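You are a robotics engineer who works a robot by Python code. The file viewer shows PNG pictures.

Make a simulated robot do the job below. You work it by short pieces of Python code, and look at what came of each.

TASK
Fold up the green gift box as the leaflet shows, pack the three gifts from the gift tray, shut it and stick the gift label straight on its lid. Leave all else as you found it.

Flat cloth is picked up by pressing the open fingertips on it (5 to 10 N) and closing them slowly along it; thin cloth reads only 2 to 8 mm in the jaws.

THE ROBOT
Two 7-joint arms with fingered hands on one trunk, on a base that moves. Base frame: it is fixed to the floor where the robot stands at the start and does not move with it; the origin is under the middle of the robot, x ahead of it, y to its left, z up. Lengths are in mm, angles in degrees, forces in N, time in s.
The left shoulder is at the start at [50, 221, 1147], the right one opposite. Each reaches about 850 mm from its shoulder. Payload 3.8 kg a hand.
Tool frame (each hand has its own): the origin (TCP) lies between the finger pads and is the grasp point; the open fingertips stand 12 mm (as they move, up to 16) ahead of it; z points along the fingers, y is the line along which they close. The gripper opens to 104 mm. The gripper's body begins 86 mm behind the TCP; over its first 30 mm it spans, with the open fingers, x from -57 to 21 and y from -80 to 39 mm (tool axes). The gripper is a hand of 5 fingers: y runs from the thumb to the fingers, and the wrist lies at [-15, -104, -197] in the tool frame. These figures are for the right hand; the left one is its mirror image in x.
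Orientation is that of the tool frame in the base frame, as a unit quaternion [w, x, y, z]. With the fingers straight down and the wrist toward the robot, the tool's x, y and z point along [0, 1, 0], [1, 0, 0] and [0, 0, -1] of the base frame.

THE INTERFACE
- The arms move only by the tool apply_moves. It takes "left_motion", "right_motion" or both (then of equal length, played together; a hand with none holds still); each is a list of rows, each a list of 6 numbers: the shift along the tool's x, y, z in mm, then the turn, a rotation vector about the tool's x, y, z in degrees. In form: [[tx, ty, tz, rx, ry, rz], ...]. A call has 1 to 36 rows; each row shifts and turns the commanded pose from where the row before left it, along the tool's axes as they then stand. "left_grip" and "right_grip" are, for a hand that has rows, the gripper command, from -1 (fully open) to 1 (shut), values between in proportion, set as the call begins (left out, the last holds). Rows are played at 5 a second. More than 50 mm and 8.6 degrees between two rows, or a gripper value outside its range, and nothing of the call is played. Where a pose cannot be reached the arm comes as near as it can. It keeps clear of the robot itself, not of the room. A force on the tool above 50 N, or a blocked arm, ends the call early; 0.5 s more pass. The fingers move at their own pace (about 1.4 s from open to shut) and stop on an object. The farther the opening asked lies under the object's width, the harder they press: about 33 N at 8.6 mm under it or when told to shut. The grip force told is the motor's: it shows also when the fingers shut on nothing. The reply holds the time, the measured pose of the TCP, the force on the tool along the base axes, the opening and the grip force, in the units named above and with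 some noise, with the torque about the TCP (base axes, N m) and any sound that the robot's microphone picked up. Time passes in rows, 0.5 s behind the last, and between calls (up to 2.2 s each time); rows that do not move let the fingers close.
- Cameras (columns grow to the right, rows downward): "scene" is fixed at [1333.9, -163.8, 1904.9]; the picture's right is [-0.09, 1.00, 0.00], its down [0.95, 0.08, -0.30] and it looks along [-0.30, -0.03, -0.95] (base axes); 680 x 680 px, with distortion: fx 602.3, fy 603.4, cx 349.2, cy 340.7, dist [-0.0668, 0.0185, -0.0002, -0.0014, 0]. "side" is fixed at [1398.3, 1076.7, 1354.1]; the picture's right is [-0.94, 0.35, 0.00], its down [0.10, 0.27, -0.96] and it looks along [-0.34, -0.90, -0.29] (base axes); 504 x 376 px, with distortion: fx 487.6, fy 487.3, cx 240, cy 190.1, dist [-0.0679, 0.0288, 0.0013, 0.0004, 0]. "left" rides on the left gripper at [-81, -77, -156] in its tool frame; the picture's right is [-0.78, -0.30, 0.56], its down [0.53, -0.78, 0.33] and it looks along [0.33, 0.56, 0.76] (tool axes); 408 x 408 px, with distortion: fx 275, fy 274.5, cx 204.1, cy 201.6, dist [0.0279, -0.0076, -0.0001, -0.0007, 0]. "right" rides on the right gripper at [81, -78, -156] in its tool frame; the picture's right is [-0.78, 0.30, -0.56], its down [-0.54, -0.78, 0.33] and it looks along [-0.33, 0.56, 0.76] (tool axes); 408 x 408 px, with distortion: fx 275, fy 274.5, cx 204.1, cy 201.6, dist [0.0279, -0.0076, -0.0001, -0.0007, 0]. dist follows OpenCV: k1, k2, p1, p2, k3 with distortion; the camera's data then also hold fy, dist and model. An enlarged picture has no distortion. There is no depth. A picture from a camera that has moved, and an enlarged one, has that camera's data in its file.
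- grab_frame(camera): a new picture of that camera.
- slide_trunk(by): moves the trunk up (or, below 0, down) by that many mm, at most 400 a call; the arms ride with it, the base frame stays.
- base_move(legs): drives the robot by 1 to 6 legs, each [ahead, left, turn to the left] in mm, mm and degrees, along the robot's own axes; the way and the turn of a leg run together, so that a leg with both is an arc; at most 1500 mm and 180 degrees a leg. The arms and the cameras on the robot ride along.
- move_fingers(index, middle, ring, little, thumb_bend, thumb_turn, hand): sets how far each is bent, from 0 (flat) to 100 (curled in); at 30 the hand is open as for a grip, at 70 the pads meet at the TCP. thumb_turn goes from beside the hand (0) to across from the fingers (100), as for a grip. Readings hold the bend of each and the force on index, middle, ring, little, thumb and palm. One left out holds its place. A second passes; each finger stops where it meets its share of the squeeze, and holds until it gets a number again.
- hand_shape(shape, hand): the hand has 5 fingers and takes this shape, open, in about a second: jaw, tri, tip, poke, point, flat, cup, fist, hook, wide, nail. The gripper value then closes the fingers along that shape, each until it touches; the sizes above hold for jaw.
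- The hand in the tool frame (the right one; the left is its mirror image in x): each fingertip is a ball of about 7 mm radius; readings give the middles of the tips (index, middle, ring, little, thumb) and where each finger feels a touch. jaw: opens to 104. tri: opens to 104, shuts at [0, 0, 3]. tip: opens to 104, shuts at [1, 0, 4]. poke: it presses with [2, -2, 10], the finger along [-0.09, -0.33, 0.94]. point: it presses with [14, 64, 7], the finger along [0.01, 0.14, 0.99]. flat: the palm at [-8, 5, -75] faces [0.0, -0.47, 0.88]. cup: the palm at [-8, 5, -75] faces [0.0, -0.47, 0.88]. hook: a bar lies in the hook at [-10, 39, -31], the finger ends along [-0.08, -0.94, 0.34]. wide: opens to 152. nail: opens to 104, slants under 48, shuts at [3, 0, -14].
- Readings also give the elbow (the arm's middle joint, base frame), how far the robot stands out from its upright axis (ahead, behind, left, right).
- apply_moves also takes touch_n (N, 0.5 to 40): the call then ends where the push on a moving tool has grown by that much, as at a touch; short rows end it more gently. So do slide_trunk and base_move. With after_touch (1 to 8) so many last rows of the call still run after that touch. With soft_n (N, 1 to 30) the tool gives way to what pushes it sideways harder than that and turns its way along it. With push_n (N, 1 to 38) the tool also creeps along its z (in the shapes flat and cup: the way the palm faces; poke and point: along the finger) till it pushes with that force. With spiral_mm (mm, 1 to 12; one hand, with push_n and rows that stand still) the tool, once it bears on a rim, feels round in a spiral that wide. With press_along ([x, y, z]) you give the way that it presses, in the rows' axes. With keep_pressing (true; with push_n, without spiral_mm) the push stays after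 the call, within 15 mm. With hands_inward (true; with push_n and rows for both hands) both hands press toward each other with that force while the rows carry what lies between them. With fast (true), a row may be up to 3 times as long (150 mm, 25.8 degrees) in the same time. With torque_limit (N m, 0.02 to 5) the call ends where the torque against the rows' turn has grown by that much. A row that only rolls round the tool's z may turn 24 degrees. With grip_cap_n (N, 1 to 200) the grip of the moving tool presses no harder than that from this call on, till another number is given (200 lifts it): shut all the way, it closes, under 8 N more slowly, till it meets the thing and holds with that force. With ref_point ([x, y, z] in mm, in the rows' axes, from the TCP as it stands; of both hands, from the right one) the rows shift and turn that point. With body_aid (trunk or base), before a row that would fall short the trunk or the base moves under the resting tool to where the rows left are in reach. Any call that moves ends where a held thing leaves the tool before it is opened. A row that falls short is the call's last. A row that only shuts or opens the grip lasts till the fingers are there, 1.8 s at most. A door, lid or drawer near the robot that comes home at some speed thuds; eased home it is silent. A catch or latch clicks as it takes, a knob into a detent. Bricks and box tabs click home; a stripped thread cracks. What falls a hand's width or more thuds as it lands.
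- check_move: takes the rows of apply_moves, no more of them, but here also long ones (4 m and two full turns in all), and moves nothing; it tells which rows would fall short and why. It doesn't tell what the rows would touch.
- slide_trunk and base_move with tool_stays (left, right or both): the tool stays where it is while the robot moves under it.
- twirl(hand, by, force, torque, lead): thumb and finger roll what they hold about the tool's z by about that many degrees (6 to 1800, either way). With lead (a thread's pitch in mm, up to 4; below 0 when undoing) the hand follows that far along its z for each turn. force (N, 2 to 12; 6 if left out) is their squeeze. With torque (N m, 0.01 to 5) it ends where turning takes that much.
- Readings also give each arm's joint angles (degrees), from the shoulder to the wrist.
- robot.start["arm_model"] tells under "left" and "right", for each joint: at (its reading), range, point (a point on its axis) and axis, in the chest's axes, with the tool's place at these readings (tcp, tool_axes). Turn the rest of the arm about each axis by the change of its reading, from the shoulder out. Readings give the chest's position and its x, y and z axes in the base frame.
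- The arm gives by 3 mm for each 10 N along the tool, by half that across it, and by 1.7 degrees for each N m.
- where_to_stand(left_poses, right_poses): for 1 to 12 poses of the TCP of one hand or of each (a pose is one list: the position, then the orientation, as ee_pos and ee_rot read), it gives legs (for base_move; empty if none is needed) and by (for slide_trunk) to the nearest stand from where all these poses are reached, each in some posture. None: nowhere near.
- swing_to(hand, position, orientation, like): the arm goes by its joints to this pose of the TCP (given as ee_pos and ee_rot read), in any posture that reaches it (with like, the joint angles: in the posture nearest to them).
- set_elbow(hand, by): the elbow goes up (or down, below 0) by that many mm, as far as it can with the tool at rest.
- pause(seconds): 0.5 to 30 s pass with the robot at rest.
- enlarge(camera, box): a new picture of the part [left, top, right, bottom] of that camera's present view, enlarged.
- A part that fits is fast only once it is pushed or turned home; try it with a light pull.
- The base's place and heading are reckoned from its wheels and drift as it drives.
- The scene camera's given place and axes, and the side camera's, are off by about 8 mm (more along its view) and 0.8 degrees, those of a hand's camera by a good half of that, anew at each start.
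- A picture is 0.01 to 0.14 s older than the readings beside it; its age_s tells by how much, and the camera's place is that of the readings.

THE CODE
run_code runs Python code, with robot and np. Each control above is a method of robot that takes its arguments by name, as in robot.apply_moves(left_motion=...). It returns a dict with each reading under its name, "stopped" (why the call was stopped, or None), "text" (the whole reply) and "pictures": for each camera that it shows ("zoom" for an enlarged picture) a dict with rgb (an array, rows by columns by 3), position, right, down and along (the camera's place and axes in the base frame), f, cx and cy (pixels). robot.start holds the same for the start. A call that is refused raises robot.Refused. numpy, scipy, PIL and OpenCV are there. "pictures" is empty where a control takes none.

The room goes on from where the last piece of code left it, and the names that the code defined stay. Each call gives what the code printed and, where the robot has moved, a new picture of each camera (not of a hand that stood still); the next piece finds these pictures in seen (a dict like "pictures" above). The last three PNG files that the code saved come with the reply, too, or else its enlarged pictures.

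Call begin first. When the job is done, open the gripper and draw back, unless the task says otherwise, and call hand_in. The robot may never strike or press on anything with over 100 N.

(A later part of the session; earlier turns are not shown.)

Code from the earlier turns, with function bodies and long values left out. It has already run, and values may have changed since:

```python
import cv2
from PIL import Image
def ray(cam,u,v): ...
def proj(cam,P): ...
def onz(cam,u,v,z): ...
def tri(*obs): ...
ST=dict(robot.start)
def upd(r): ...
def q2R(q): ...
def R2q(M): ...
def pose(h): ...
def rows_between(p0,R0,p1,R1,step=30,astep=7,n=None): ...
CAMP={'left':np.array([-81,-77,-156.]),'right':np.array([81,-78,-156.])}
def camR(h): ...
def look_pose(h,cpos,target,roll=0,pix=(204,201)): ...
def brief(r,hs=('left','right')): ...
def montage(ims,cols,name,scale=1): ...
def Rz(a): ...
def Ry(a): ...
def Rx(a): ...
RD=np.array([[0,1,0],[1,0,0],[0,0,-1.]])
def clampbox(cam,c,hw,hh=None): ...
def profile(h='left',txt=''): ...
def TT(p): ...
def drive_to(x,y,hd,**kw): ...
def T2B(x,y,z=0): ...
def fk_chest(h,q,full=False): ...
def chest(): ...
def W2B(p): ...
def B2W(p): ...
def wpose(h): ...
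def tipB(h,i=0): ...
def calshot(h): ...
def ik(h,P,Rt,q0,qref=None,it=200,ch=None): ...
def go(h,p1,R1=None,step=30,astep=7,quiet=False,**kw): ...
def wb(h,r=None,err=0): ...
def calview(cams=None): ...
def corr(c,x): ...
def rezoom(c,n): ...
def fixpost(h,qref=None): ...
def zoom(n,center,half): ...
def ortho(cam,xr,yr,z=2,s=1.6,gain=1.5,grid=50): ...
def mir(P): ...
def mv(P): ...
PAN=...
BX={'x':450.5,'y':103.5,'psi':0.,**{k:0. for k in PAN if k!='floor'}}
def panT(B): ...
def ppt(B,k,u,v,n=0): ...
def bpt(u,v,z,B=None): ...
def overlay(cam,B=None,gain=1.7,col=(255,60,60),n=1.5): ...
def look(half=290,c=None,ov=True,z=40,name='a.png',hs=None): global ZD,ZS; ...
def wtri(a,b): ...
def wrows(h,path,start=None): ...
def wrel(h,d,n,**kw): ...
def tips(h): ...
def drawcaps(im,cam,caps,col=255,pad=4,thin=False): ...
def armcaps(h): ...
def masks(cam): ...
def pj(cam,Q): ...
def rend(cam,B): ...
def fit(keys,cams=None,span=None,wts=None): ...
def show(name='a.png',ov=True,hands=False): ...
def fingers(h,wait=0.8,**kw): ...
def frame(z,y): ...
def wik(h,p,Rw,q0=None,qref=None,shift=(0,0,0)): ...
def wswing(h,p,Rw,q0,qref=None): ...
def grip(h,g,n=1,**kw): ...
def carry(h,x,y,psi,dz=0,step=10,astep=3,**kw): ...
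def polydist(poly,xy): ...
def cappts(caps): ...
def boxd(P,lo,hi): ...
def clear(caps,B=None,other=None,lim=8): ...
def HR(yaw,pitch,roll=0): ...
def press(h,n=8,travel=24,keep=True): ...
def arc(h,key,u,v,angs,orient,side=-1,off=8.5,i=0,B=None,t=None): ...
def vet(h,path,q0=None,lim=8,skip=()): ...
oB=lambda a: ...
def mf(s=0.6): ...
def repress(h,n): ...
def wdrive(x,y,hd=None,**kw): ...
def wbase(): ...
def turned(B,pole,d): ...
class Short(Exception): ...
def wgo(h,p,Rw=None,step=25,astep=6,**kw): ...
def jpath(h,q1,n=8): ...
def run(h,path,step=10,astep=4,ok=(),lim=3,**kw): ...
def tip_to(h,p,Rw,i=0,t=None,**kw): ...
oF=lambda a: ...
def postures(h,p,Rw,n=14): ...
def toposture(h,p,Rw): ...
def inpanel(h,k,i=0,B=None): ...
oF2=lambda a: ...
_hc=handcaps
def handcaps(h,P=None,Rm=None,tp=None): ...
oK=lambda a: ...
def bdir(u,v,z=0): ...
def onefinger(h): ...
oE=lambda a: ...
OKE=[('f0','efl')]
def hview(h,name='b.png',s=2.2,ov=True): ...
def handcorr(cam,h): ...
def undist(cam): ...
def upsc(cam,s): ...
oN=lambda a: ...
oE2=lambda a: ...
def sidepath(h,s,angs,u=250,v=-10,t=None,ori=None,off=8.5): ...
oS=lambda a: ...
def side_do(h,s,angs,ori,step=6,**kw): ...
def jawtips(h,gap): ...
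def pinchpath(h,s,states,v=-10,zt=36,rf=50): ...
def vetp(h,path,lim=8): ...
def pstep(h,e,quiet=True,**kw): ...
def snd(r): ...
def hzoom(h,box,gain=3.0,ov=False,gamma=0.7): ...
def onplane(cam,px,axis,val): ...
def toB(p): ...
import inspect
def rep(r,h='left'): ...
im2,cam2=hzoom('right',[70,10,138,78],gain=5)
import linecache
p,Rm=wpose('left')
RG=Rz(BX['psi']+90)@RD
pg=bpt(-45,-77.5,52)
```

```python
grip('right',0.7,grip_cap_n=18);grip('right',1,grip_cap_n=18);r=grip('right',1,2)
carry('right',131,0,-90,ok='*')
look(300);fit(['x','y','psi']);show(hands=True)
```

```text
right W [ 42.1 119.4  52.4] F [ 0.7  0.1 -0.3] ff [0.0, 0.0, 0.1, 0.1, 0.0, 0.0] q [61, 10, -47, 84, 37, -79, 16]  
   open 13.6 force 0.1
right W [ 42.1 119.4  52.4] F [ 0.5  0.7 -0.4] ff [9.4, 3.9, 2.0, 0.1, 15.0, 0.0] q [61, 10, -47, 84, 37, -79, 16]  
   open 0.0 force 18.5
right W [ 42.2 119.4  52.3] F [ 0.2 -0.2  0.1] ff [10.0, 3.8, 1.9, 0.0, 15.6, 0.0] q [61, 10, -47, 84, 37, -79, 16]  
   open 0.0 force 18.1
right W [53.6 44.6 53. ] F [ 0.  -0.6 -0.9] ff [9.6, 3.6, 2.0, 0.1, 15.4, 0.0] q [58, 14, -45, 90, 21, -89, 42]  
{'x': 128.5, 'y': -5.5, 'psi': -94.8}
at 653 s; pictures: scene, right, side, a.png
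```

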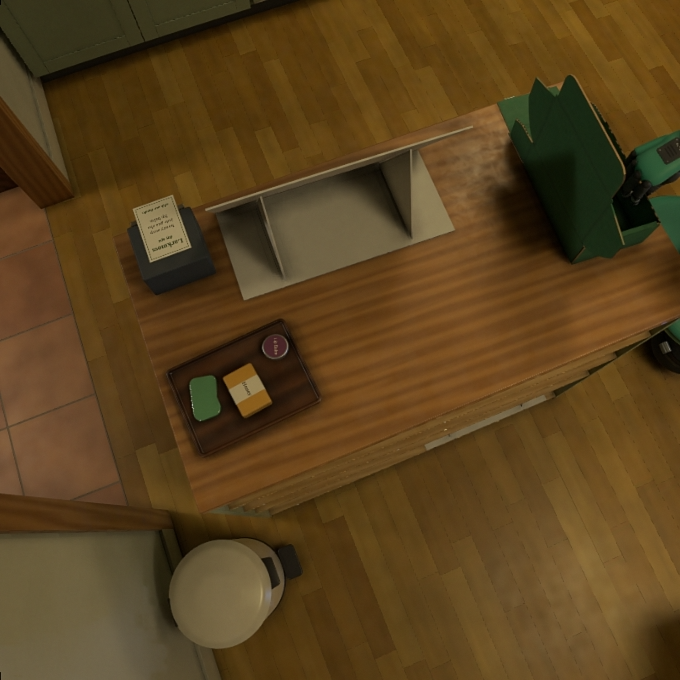

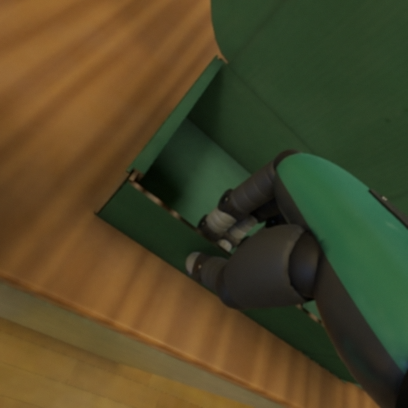

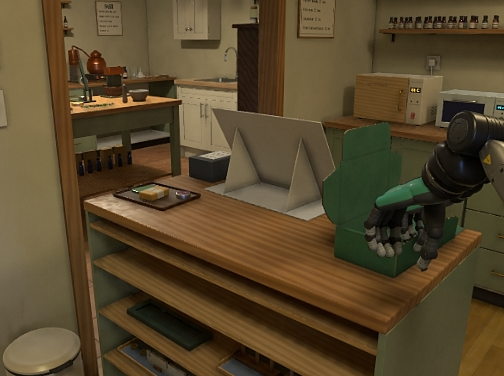

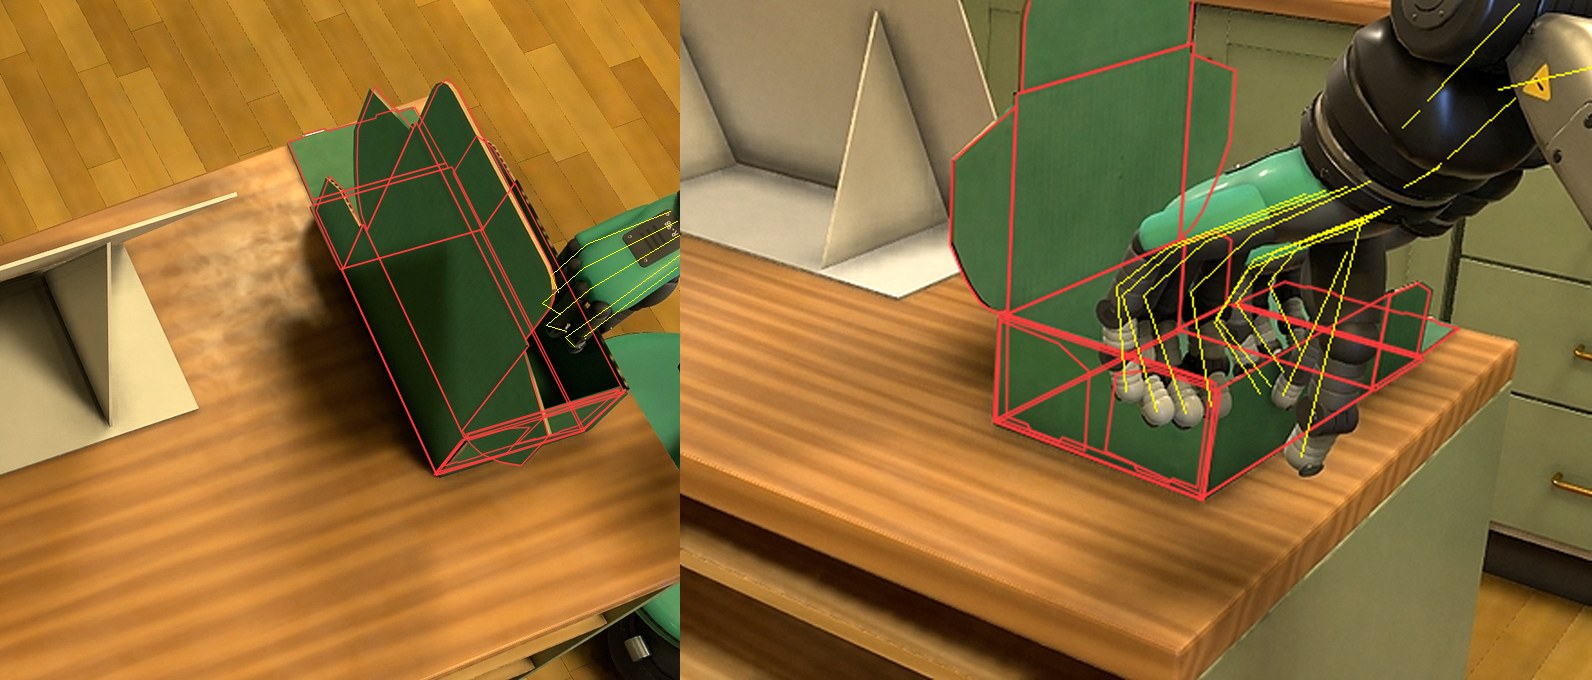

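```python
carry('right',129,-125,-120,ok='*')
grip('right',1-40/52,2)
wrel('right',[0,0,80],6)
look(300);fit(['x','y','psi']);show(hands=True)
p,Rm=wpose('right');wgo('right',[-50,-150,170],HR(20,35))
wdrive(-546,-100,1.0)
```

```text
right W [ 83.5 -49.3  51.6] F [-0.   0.4  0.6] ff [9.7, 3.6, 2.1, 0.0, 15.6, 0.0] q [60, 17, -41, 83, 14, -95, 55]  
right W [ 83.4 -49.1  51.5] F [ 0.2  0.4 -0.3] ff [0.0, 0.0, 0.0, 0.0, 0.1, 0.0] q [60, 17, -41, 83, 14, -95, 55]  
   open 39.3 force 0.1
right W [ 84.9 -47.1 132. ] F [ 0.1 -0.5  0.4] ff [0.1, 0.0, 0.1, 0.0, 0.0, 0.0] q [68, 16, -39, 83, 17, -103, 52]  
{'x': 130.5, 'y': -125.0, 'psi': -119.2}
right W [ -52.2 -151.   169.3] F [ 0.6 -0.1 -0.4] ff [0.0, 0.0, 0.0, 0.1, 0.1, 0.0] q [47, 44, -12, 116, 57, -99, 12]  
[[6.084723932049758, -199.48026114134515, 0.0], [0.0, 0.0, 2.743357608381075]] None [305.1, 793.8, -60.9] [569.0, 349.0, 558.0, 496.0]
base W [-545.8 -101.5    1.1]
at 663 s; pictures: scene, right, left, side, a.png
```

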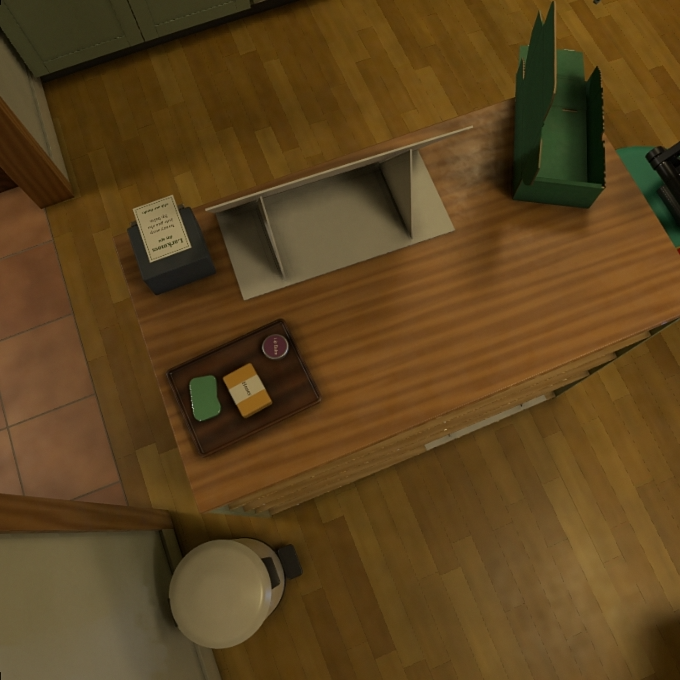

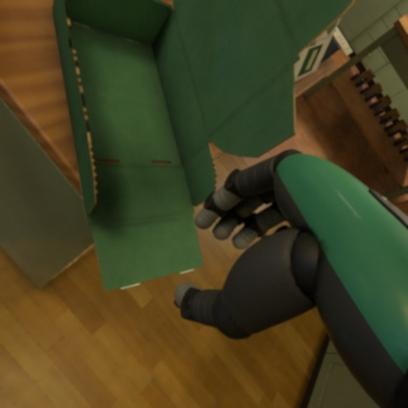

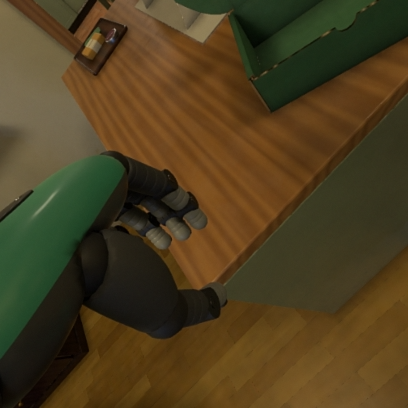

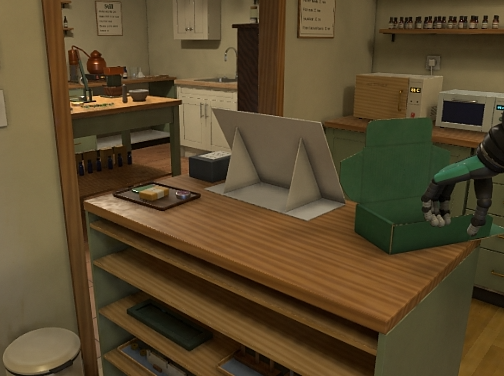

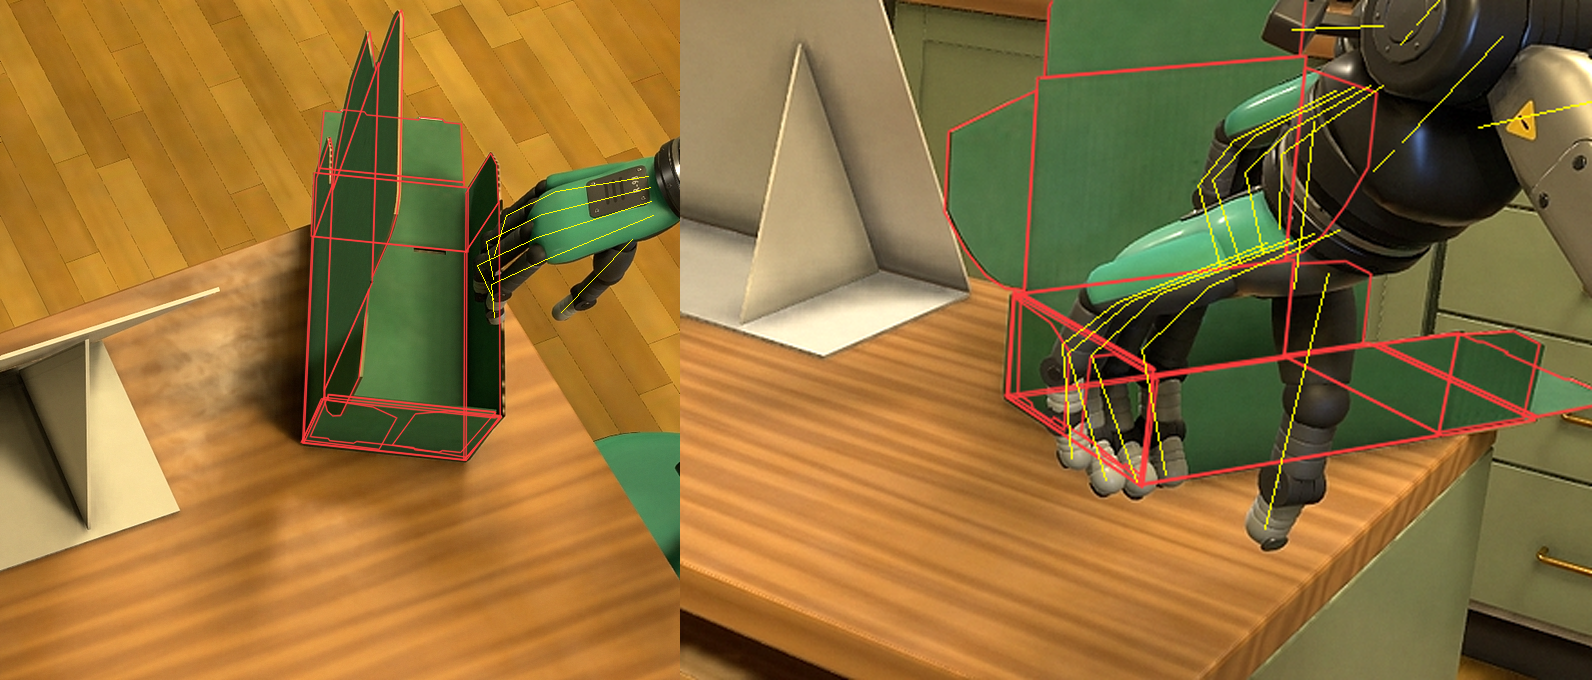

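```python
im2,cam2=hzoom('right',[70,0,160,90],gain=4)
Image.fromarray(cv2.resize(im2,None,fx=2,fy=2,interpolation=cv2.INTER_CUBIC)).save('c.png')
look(300);fit(['x','y','psi','back','front']);show(hands=True)
HR_=hview('right','b.png',s=2.2)
```

```text
{'x': 130.5, 'y': -125.0, 'psi': -118.8, 'back': 88.5, 'front': 87.5}
at 663 s; pictures: c.png, a.png, b.png
```

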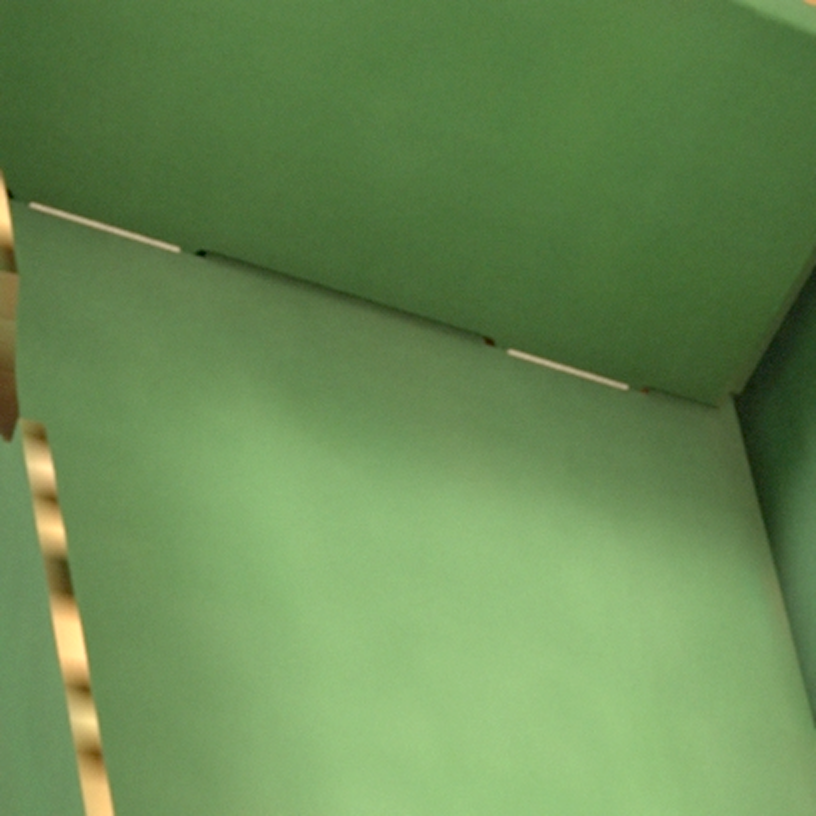

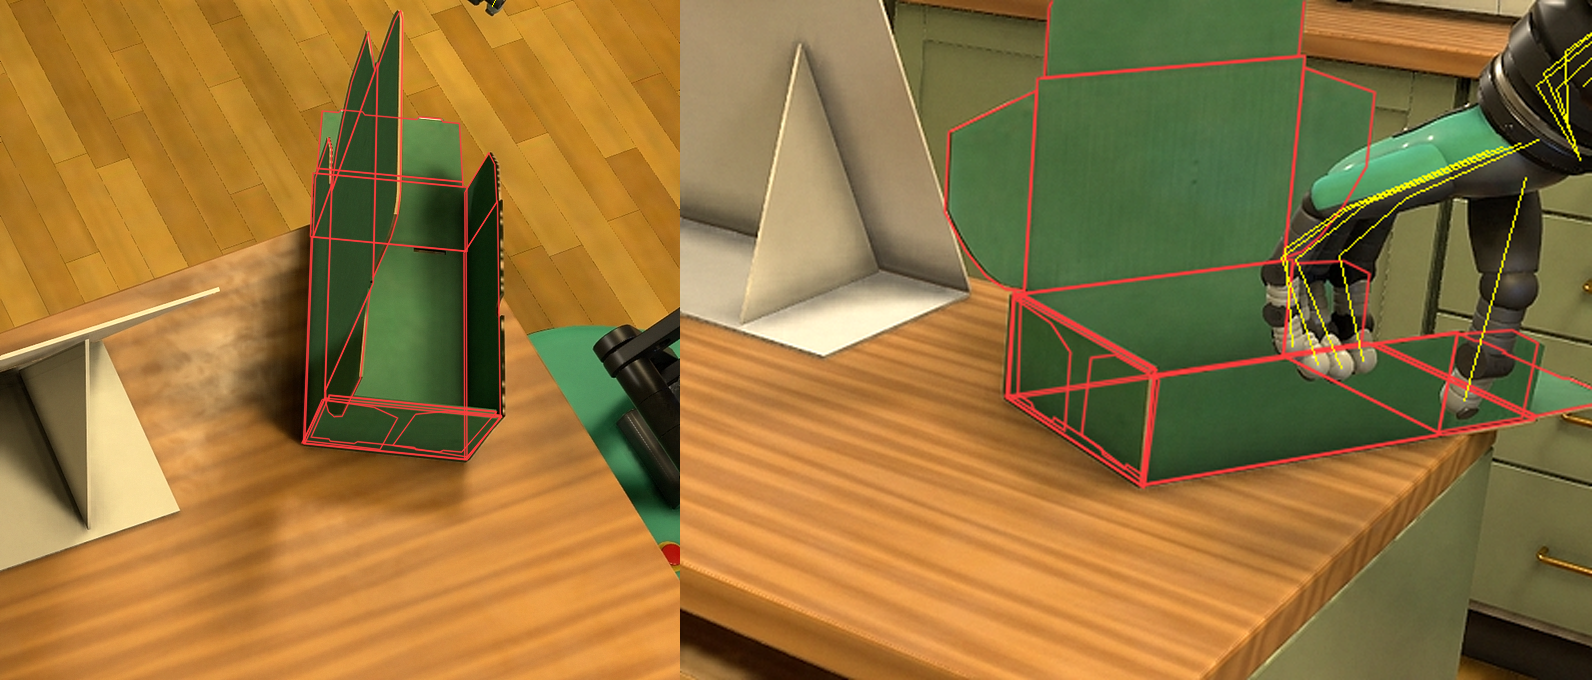

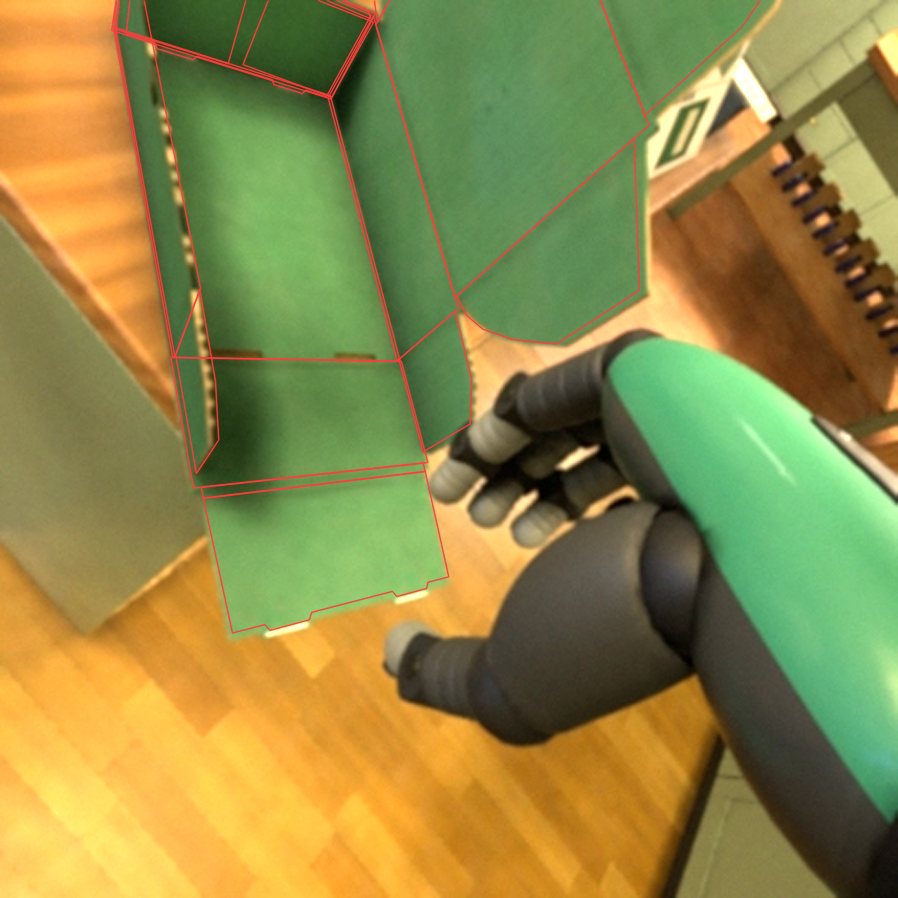

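```python
grip('left',-1,grip_cap_n=200)
fingers('left',index=30,middle=30,ring=30,little=30,thumb_bend=22,thumb_turn=100,wait=0.5);print(ST['left_fingertips'])
RH=Rz(BX['psi']+90)@HR(0,42,2);ph=bpt(-40,-18,10)
t=np.array(ST['left_fingertips'][1])
vet('left',[(ph+[0,0,120]-RH@t,RH,BX),(ph+[0,0,20]-RH@t,RH,BX),(ph-RH@t,RH,BX)])
tip_to('left',ph+[0,0,130],RH,1,step=20)
tip_to('left',ph+[0,0,18],RH,1,step=12)
press('left',14,travel=30);print(tips('left')[4])
wgo('right',[-20,-470,170],HR(15,30))
onefinger('right')
T_R=np.array(ST['right_fingertips'][0])
oEr=lambda a:Rz(90)@HR(np.interp(a,[0,130],[35,88]),36,0)
PE=arc('right','efr',168,-98,[-18,0,15,30,45,70,90,110,124],oEr,t=T_R)
PE[0]=(PE[0][0],PE[0][1],BX)
vet('right',[([-70,-440,110],HR(25,35),BX),(PE[0][0]+[-5,-50,70],PE[0][1],BX)]+PE,lim=10)
```

```text
left W [-66.3 170.4 169.7] F [-0.2  0.5  0.6] ff [0.0, 0.0, 0.1, 0.1, 0.0, 0.0] q [50, 64, -22, 119, 71, -85, 20]  
   open 97.2 force 0.0
[[-5.7, 57.9, 3.4], [11.3, 58.5, 3.8], [26.9, 59.5, -0.2], [42.0, 57.7, -19.8], [-1.3, -67.2, -1.2]]
0 [ 78.4 -62.4 140.8] [79, 13, -48, 70, 51, -87, 10]  {}
1 [ 78.4 -62.4  40.8] [69, 14, -51, 71, 46, -78, 10]  {}
2 [ 78.4 -62.4  20.8] [67, 14, -51, 70, 45, -76, 9]  {'f1d-floor': 0, 'f2d-floor': 4, 'f0d-floor': 0, 'f1d-table': 2, 'f2d-table': 7, 'f0d-table': 3}
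left W [ 77.9 -60.9 154.7] F [ 0.  -0.1  0.4] ff [0.0, 0.0, 0.0, 0.0, 0.0, 0.1] q [81, 13, -49, 70, 52, -88, 10]  
left W [ 79.9 -63.5  36.3] F [ 0.1 -0.4  0.7] ff [0.1, 0.0, 0.0, 0.0, 0.0, 0.0] q [70, 15, -54, 70, 48, -76, 10]  
left W [ 81.4 -63.9  20.9] F [-0.   0.1 -0.1] ff [0.1, 0.3, 0.0, 0.0, 0.0, 0.0] q [69, 15, -54, 70, 47, -75, 10] STOP stopped in row 10 (left hand): the force on the tool changed by as much as was asked; the commanded pose now lies on the row's line, as far along as the tool got 
left W [ 80.7 -64.4  19.8] F [-2.4  2.9 14.5] ff [0.0, 14.5, 0.0, 0.0, 0.0, 0.0] q [68, 15, -54, 71, 46, -73, 11]  
[[127.7 -97.7  11.1]
 [135.9 -83.7   9.9]
 [145.6 -70.5  15.6]]
[ 21.9 -32.5  26.9]
right W [ -19.4 -471.2  169.8] F [0.3 0.8 0.2] ff [0.0, 0.0, 0.0, 0.1, 0.0, 0.1] q [36, 52, 4, 105, 62, -90, -1]  
[[12.4, 96.4, -24.6], [-9.1, -13.1, -52.4], [-24.0, -16.1, -56.9], [-41.7, -17.7, -61.1], [17.7, 34.0, -31.9]] [0.0, 96.0, 96.0, 97.0, 100.0, 88.0]
0 [-70, -440, 110] [18, 61, 8, 115, 72, -83, -3]  {}
1 [-136.  -291.9   71.3] [34, 66, -29, 141, 48, -85, 52]  {}
2 [-131.  -241.9    1.3] [30, 52, -40, 136, 29, -86, 53]  {}
3 [-119.  -254.5    2. ] [30, 54, -38, 134, 31, -84, 51]  {'f0d-efr': 0}
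4 [-103.5 -271.8    2.7] [31, 58, -36, 131, 39, -76, 43]  {'f0d-efr': -1}
5 [ -85.5 -285.2    3.3] [33, 60, -35, 126, 46, -70, 33]  {'f0d-efr': -1}
6 [ -66.  -294.3    3.8] [35, 60, -36, 121, 52, -67, 23]  {'f0d-efr': 0}
7 [ -32.9 -300.     4.5] [41, 56, -36, 110, 62, -66, 4]  {'f0d-efr': 0}
8 [  -8.6 -296.6    4.8] [45, 51, -37, 101, 67, -68, -10]  {'f0d-efr': -1}
9 [  11.6 -287.6    4.8] [48, 45, -37, 93, 71, -71, -22]  {'f0d-efr': -1}
10 [  22.6 -278.9    4.6] [51, 41, -37, 87, 73, -73, -30]  {'f0d-efr': -1}
at 690 s; pictures: scene, right, left, side
```

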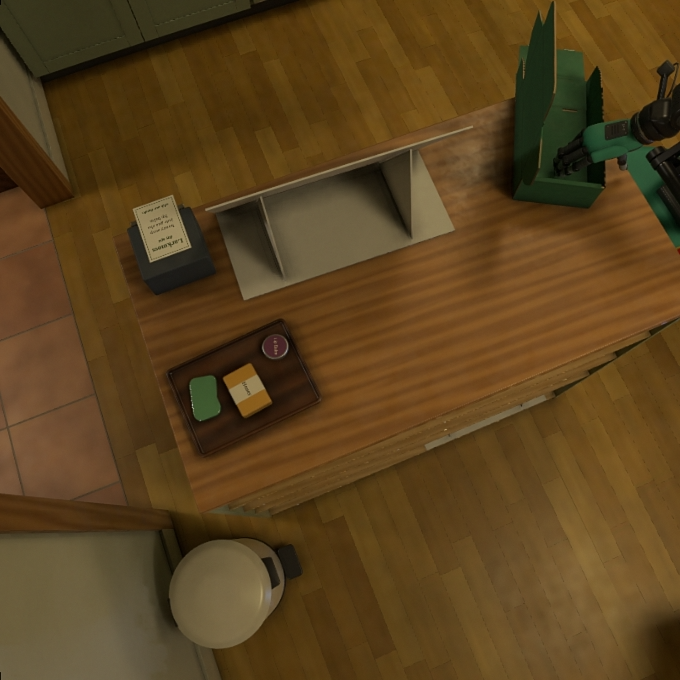

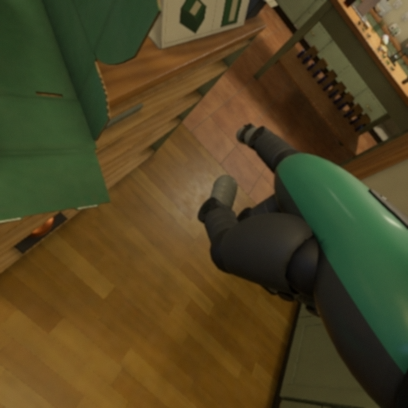

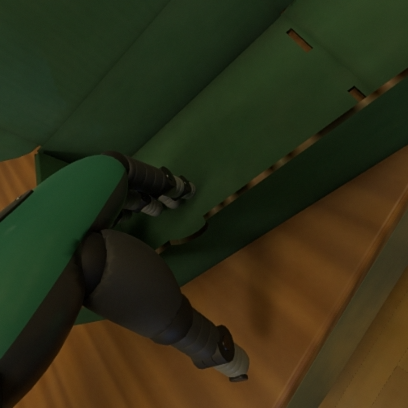

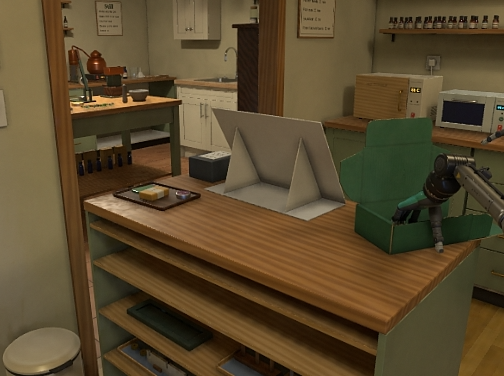

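```python
run('right',[([-70,-440,110],HR(25,35)),(PE[0][0]+[5,-60,50],PE[0][1]),(PE[0][0]+[0,0,25],None),PE[0]],step=20,astep=6)
OKE=[('f0','efr')]
run('right',PE[1:5],step=6,ok=OKE);BX['efr']=45;mf()
run('right',arc('right','efr',168,-98,[60,75,90,105,115,124],oEr),step=6,ok=OKE);BX['efr']=122;mf(1.0);print(inpanel('right','efr'))
run('right',arc('right','efr',168,-98,[110,95,80],oEr),step=7,ok='*');BX['efr']=88
p,Rm=wpose('right');wgo('right',p+bdir(70,-10,50),ok=OKE)
HR_=hview('right','b.png',s=2)
look(220,c=bpt(40,0,50));fit(['x','y','psi']);fit(['efr']);show(hands=True)
```

```text
Traceback (most recent call last):
  File "code106", line 1, in <module>
    run('right',[([-70,-440,110],HR(25,35)),(PE[0][0]+[5,-60,50],PE[0][1]),(PE[0][0]+[0,0,25],None),PE[0]],step=20,astep=6)
    ~~~^^^^^^^^^^^^^^^^^^^^^^^^^^^^^^^^^^^^^^^^^^^^^^^^^^^^^^^^^^^^^^^^^^^^^^^^^^^^^^^^^^^^^^^^^^^^^^^^^^^^^^^^^^^^^^^^^^^^
  File "code48", line 16, in run
    if bad: raise Short('would touch %s'%bad)
            ^^^^^^^^^^^^^^^^^^^^^^^^^^^^^^^^^
Short: would touch {(2, 'f0d', 'efr'): 2}
at 690 s; pictures: none, as the robot has not moved
```

```python
run('right',[([-70,-440,110],HR(25,35)),(PE[0][0]+[-5,-50,70],PE[0][1]),(PE[0][0]+[0,0,60],None),PE[0]],step=20,astep=6)
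OKE=[('f0','efr')]
run('right',PE[1:5],step=6,ok=OKE);BX['efr']=45;mf()
run('right',arc('right','efr',168,-98,[60,75,90,105,115,124],oEr),step=6,ok=OKE);BX['efr']=122;mf(1.0);print(inpanel('right','efr'))
run('right',arc('right','efr',168,-98,[110,95,80],oEr),step=7,ok='*');BX['efr']=88
p,Rm=wpose('right');wgo('right',p+bdir(70,-10,50),ok=OKE)
HR_=hview('right','b.png',s=2)
look(220,c=bpt(40,0,50));fit(['x','y','psi']);fit(['efr']);show(hands=True)
```

```text
right W [-126.9 -240.4   -0.3] F [ 0.2 -0.5  0. ] ff [0.0, 0.1, 0.0, 0.1, 0.1, 0.0] q [19, 39, -27, 135, 21, -92, 40]  
right W [ -68.5 -297.3    3.1] F [ 0.2 -0.2  0.7] ff [0.4, 0.0, 0.0, 0.0, 0.0, 0.1] q [23, 46, -18, 121, 45, -78, 13]  
   mean F: L [0.25, 1.35, 12.96] [1.8, 9.6, 0.1, 0.0, 0.0, 0.0]  R [-0.8, -0.23, 0.06] [0.6, 0.0, 0.1, 0.0, 0.0, 0.1]
right W [  18.6 -278.     5.1] F [ 0.5 -0.4  0.6] ff [0.8, 0.0, 0.0, 0.0, 0.0, 0.1] q [46, 35, -27, 89, 66, -79, -31]  
   mean F: L [0.1, -0.75, 14.44] [0.0, 13.7, 0.0, 0.0, 0.1, 0.0]  R [0.07, -0.59, -0.08] [0.9, 0.0, 0.1, 0.0, 0.0, 0.0]
[161.7 -99.1  -2.5]
right W [ -17.2 -302.4    2.6] F [-0.4  0.1 -0.2] ff [0.0, 0.1, 0.0, 0.0, 0.0, 0.0] q [34, 43, -22, 105, 58, -75, -10]  
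right W [ -59.5 -359.8   53. ] F [-0.1 -0.4 -0.4] ff [0.0, 0.0, 0.1, 0.0, 0.0, 0.1] q [26, 54, -9, 114, 69, -79, -11]  
{'x': 130.5, 'y': -124.5, 'psi': -118.8}
{'efr': 90.0}
at 709 s; pictures: scene, right, side, b.png, a.png
```

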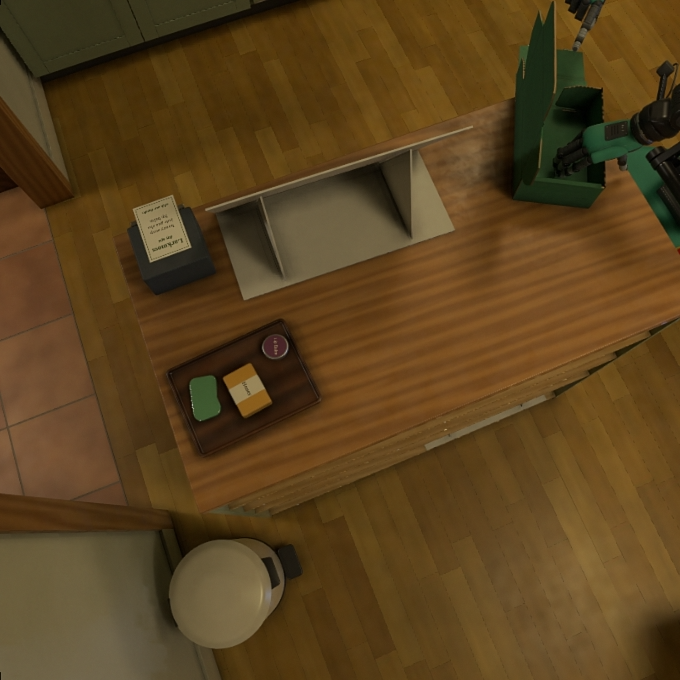

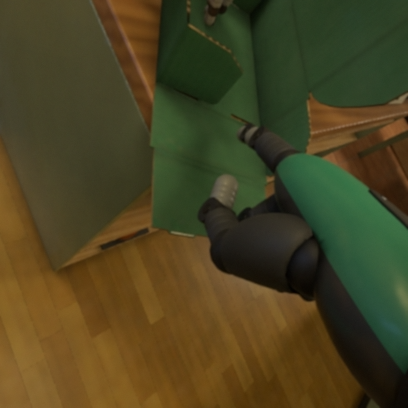

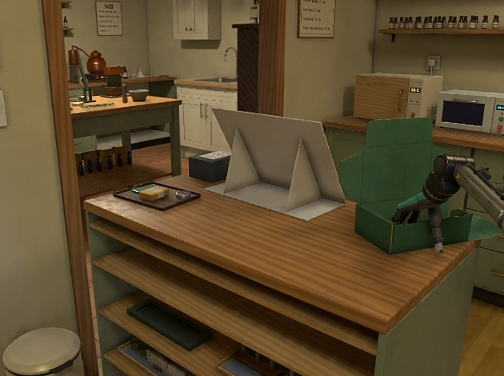

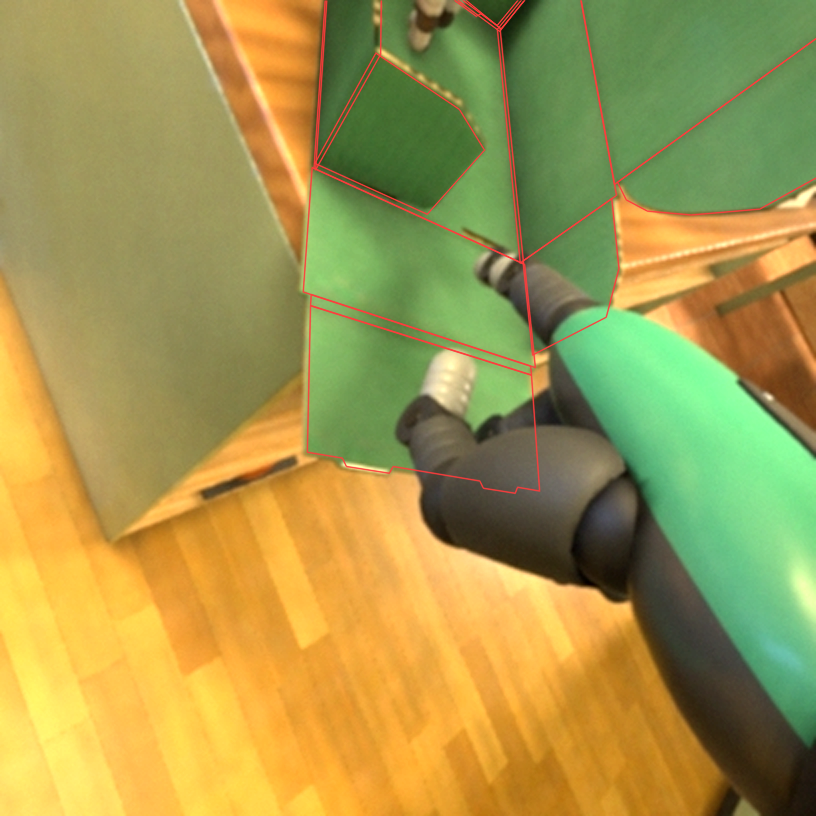

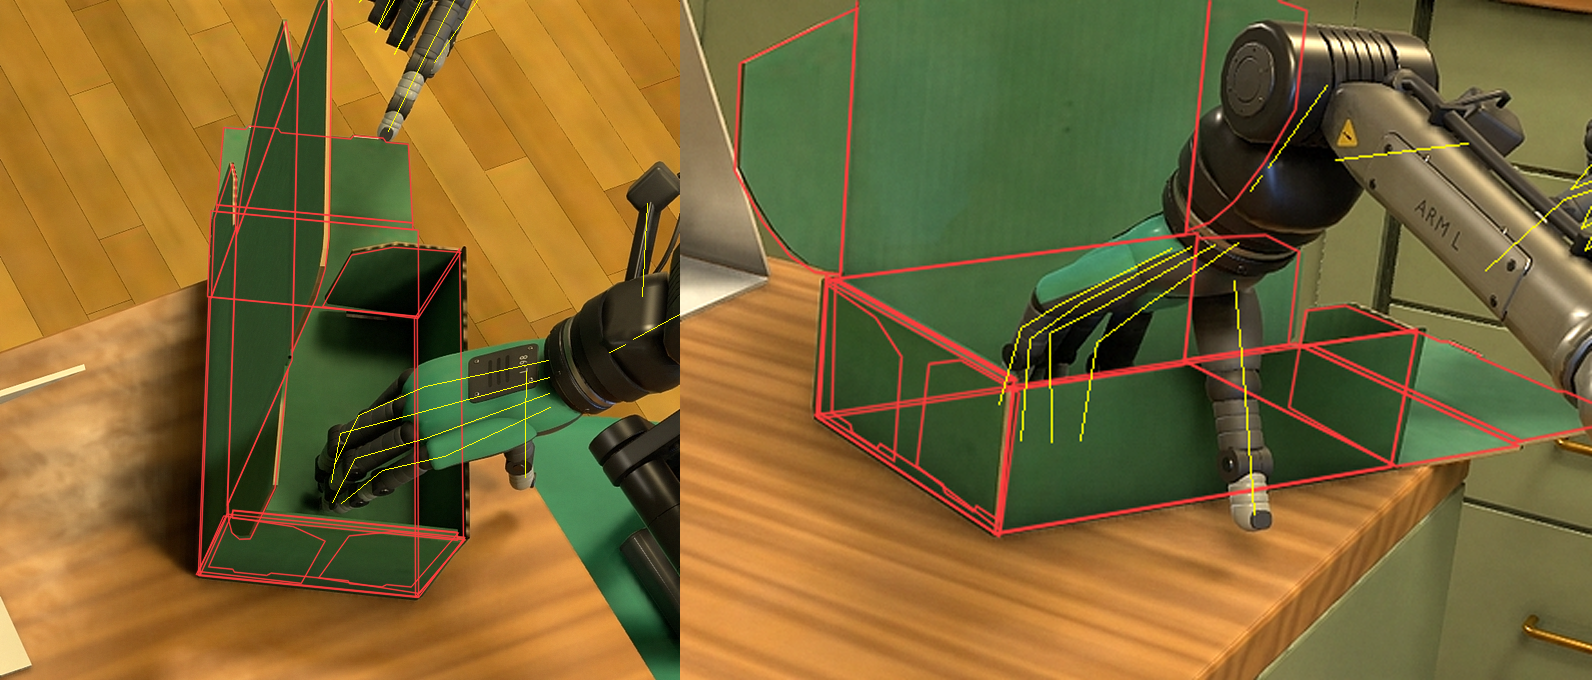

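```python
oE2r=lambda a:Rz(90)@HR(np.interp(a,[0,40,130],[86,82,72]),33,0)
T_R=np.array(ST['right_fingertips'][0]);print(T_R)
PE2=arc('right','ebr',170,98,[-13],oE2r,t=T_R)+arc('right','ebr',170,98,[0,20,45,70,90,110,124],oE2r,t=T_R)
PE2[0]=(PE2[0][0],PE2[0][1],BX)
p,Rm=wpose('right')
pre=[(p+bdir(50,10,0),Rm,BX),(PE2[0][0]+bdir(50,-60,40),PE2[0][1],BX),(PE2[0][0]+bdir(40,0,5),PE2[0][1],BX)]
vet('right',pre+PE2,lim=10)
OKE2=[('f0','ebr')]
run('right',pre+PE2[:1],step=18,astep=6)
run('right',PE2[1:5],step=6,ok=OKE2);BX.update(ebr=68);mf()
look(220,c=bpt(40,0,50));fit(['x','y','psi','back']);HR_=hview('right',s=2);show(hands=True)
```

```text
[ 11.5  96.3 -24.9]
0 [ -74.8 -408.4   53. ] [16, 65, -2, 113, 80, -71, -16]  {}
1 [  15.8 -418.3   36.5] [46, 50, -22, 81, 84, -80, -48]  {}
2 [  73.2 -438.4    1.5] [58, 40, -25, 56, 79, -80, -61]  {}
3 [  92.5 -403.3   -3.5] [60, 35, -28, 53, 76, -78, -60]  {}
4 [  79.8 -400.2   -3.1] [57, 37, -27, 59, 77, -78, -57]  {'f0d-ebr': -2}
5 [  59.6 -388.6   -2.6] [51, 42, -27, 70, 78, -75, -50]  {'f0d-ebr': -1}
6 [  40.7 -366.6   -2. ] [47, 45, -28, 80, 78, -72, -41]  {'f0d-ebr': -1}
7 [  31.5 -339.8   -1.6] [46, 46, -31, 86, 75, -69, -32]  {'f0d-ebr': 0}
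8 [  32.  -318.    -1.4] [46, 45, -33, 89, 72, -67, -26]  {'f0d-ebr': -1}
9 [  39.1 -298.5   -1.4] [48, 43, -36, 89, 69, -66, -21]  {'f0d-ebr': 0}
10 [  47.4 -287.4   -1.6] [50, 42, -37, 87, 67, -66, -18]  {'f0d-ebr': 0}
right W [  93.2 -403.3   -3.6] F [-0.2  0.5 -0.2] ff [0.0, 0.0, 0.0, 0.0, 0.1, 0.0] q [60, 33, -24, 53, 72, -80, -60]  
right W [  30.  -339.3   -1.5] F [ 0.  -1.5 -0.6] ff [1.0, 0.0, 0.0, 0.0, 0.0, 0.0] q [41, 40, -21, 87, 68, -75, -34]  
   mean F: L [-0.16, -1.01, 15.6] [0.0, 13.2, 0.1, 0.0, 0.0, 0.0]  R [-0.01, -0.76, 0.12] [0.6, 0.0, 0.0, 0.0, 0.0, 0.1]
{'x': 130.5, 'y': -124.0, 'psi': -119.0, 'back': 90.0}
at 718 s; pictures: scene, right, side, b.png, a.png
```

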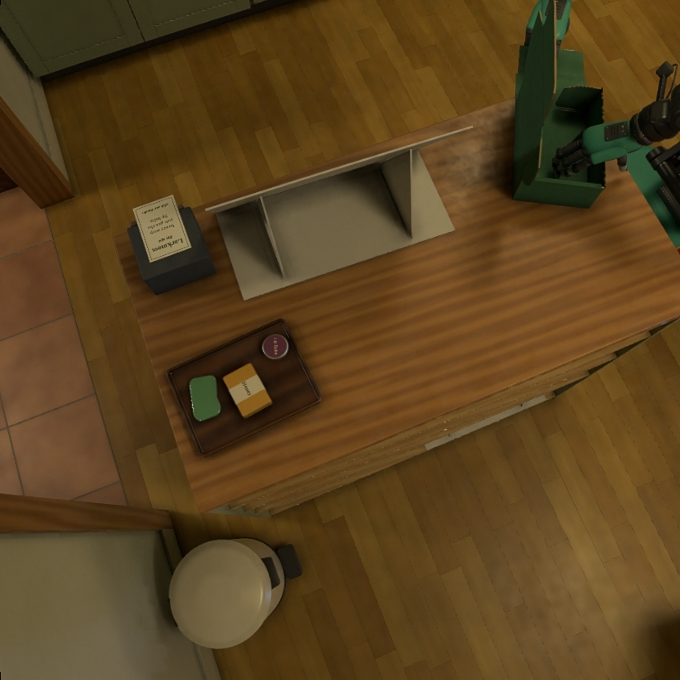

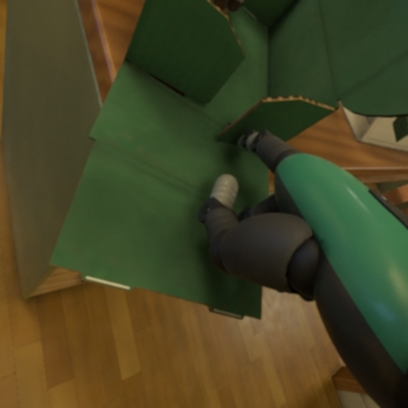

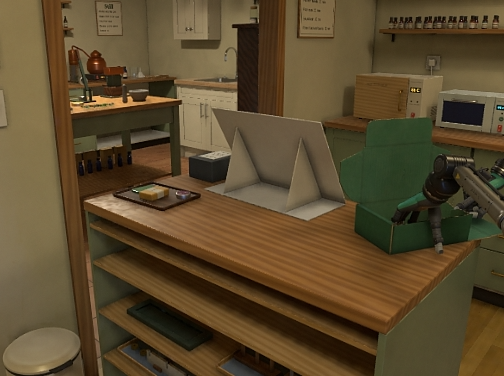

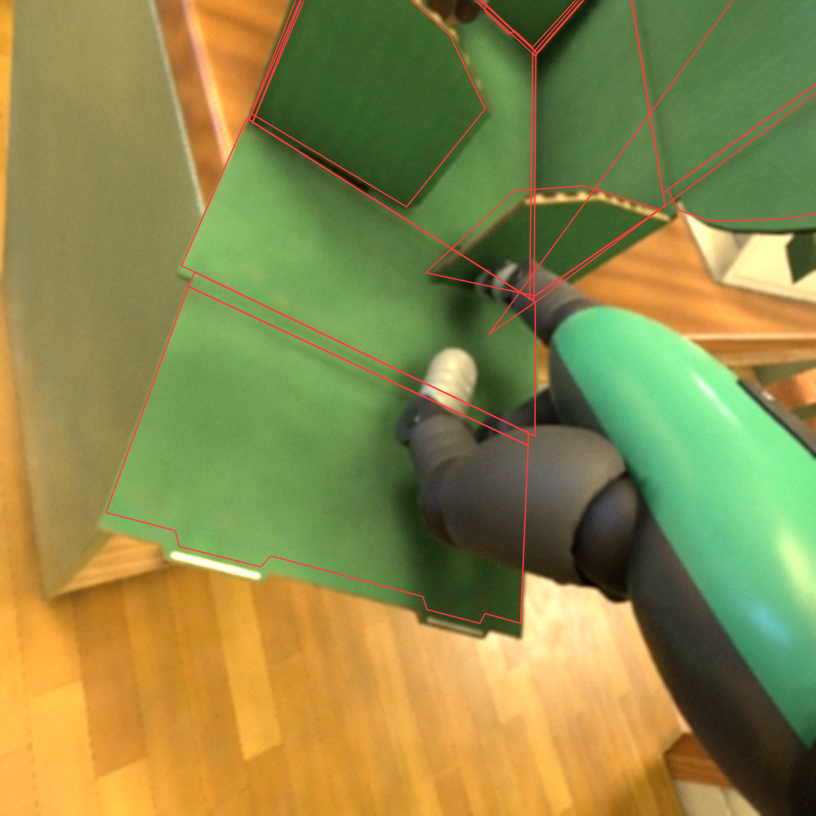

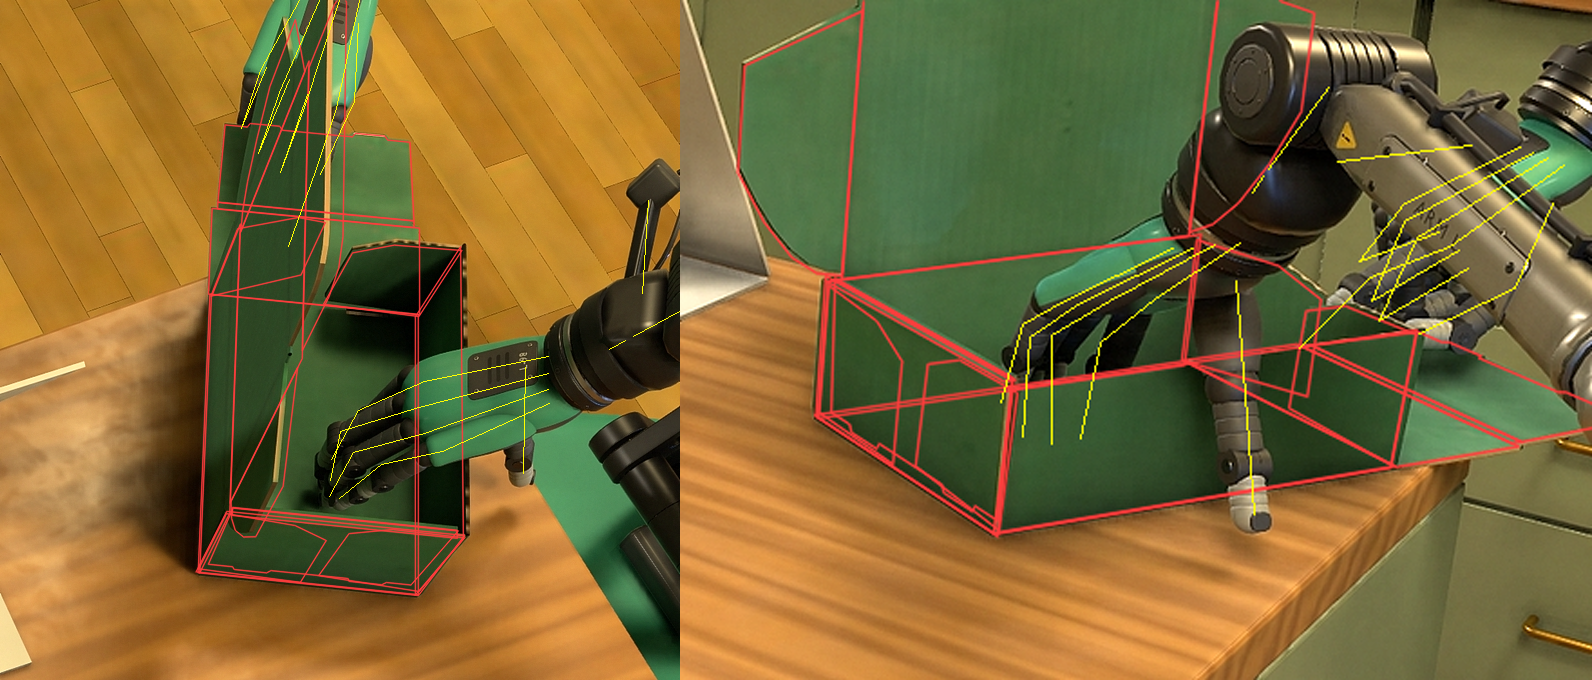

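```python
BX.update(x=130.5,y=-125,psi=-118.8,back=88.5,ebr=66)
run('right',arc('right','ebr',169,98,[75,90,105,115,124],oE2r),step=6,ok=OKE2);BX['ebr']=120;mf(1.0);print(inpanel('right','ebr'))
run('right',arc('right','ebr',169,98,[110,95,80],oE2r),step=7,ok='*');BX['ebr']=88
p,Rm=wpose('right');wgo('right',p+bdir(60,-40,50),Rz(BX['psi']+90)@HR(70,33),ok=OKE2)
look(220,c=bpt(40,0,50));HR_=hview('right',s=2.2);show(hands=True)
```

```text
right W [  50.9 -285.3    1.3] F [-0.5 -0.2  0.4] ff [1.0, 0.0, 0.0, 0.0, 0.1, 0.0] q [45, 34, -26, 87, 59, -73, -22]  
   mean F: L [0.1, -0.86, 14.68] [0.1, 11.8, 0.0, 0.0, 0.0, 0.0]  R [-0.79, -0.14, -0.18] [1.1, 0.0, 0.1, 0.0, 0.0, 0.0]
[166.6 102.9   2.9]
right W [  24.3 -327.7   -4.2] F [ 0.1 -0.4  0.6] ff [0.0, 0.1, 0.1, 0.0, 0.1, 0.0] q [40, 40, -21, 89, 67, -74, -30]  
right W [ -41.1 -361.9   48.5] F [-0.7 -0.5 -0.3] ff [0.1, 0.0, 0.1, 0.1, 0.1, 0.0] q [28, 53, -11, 109, 70, -76, -16]
at 727 s; pictures: scene, right, left, side, b.png, a.png
```

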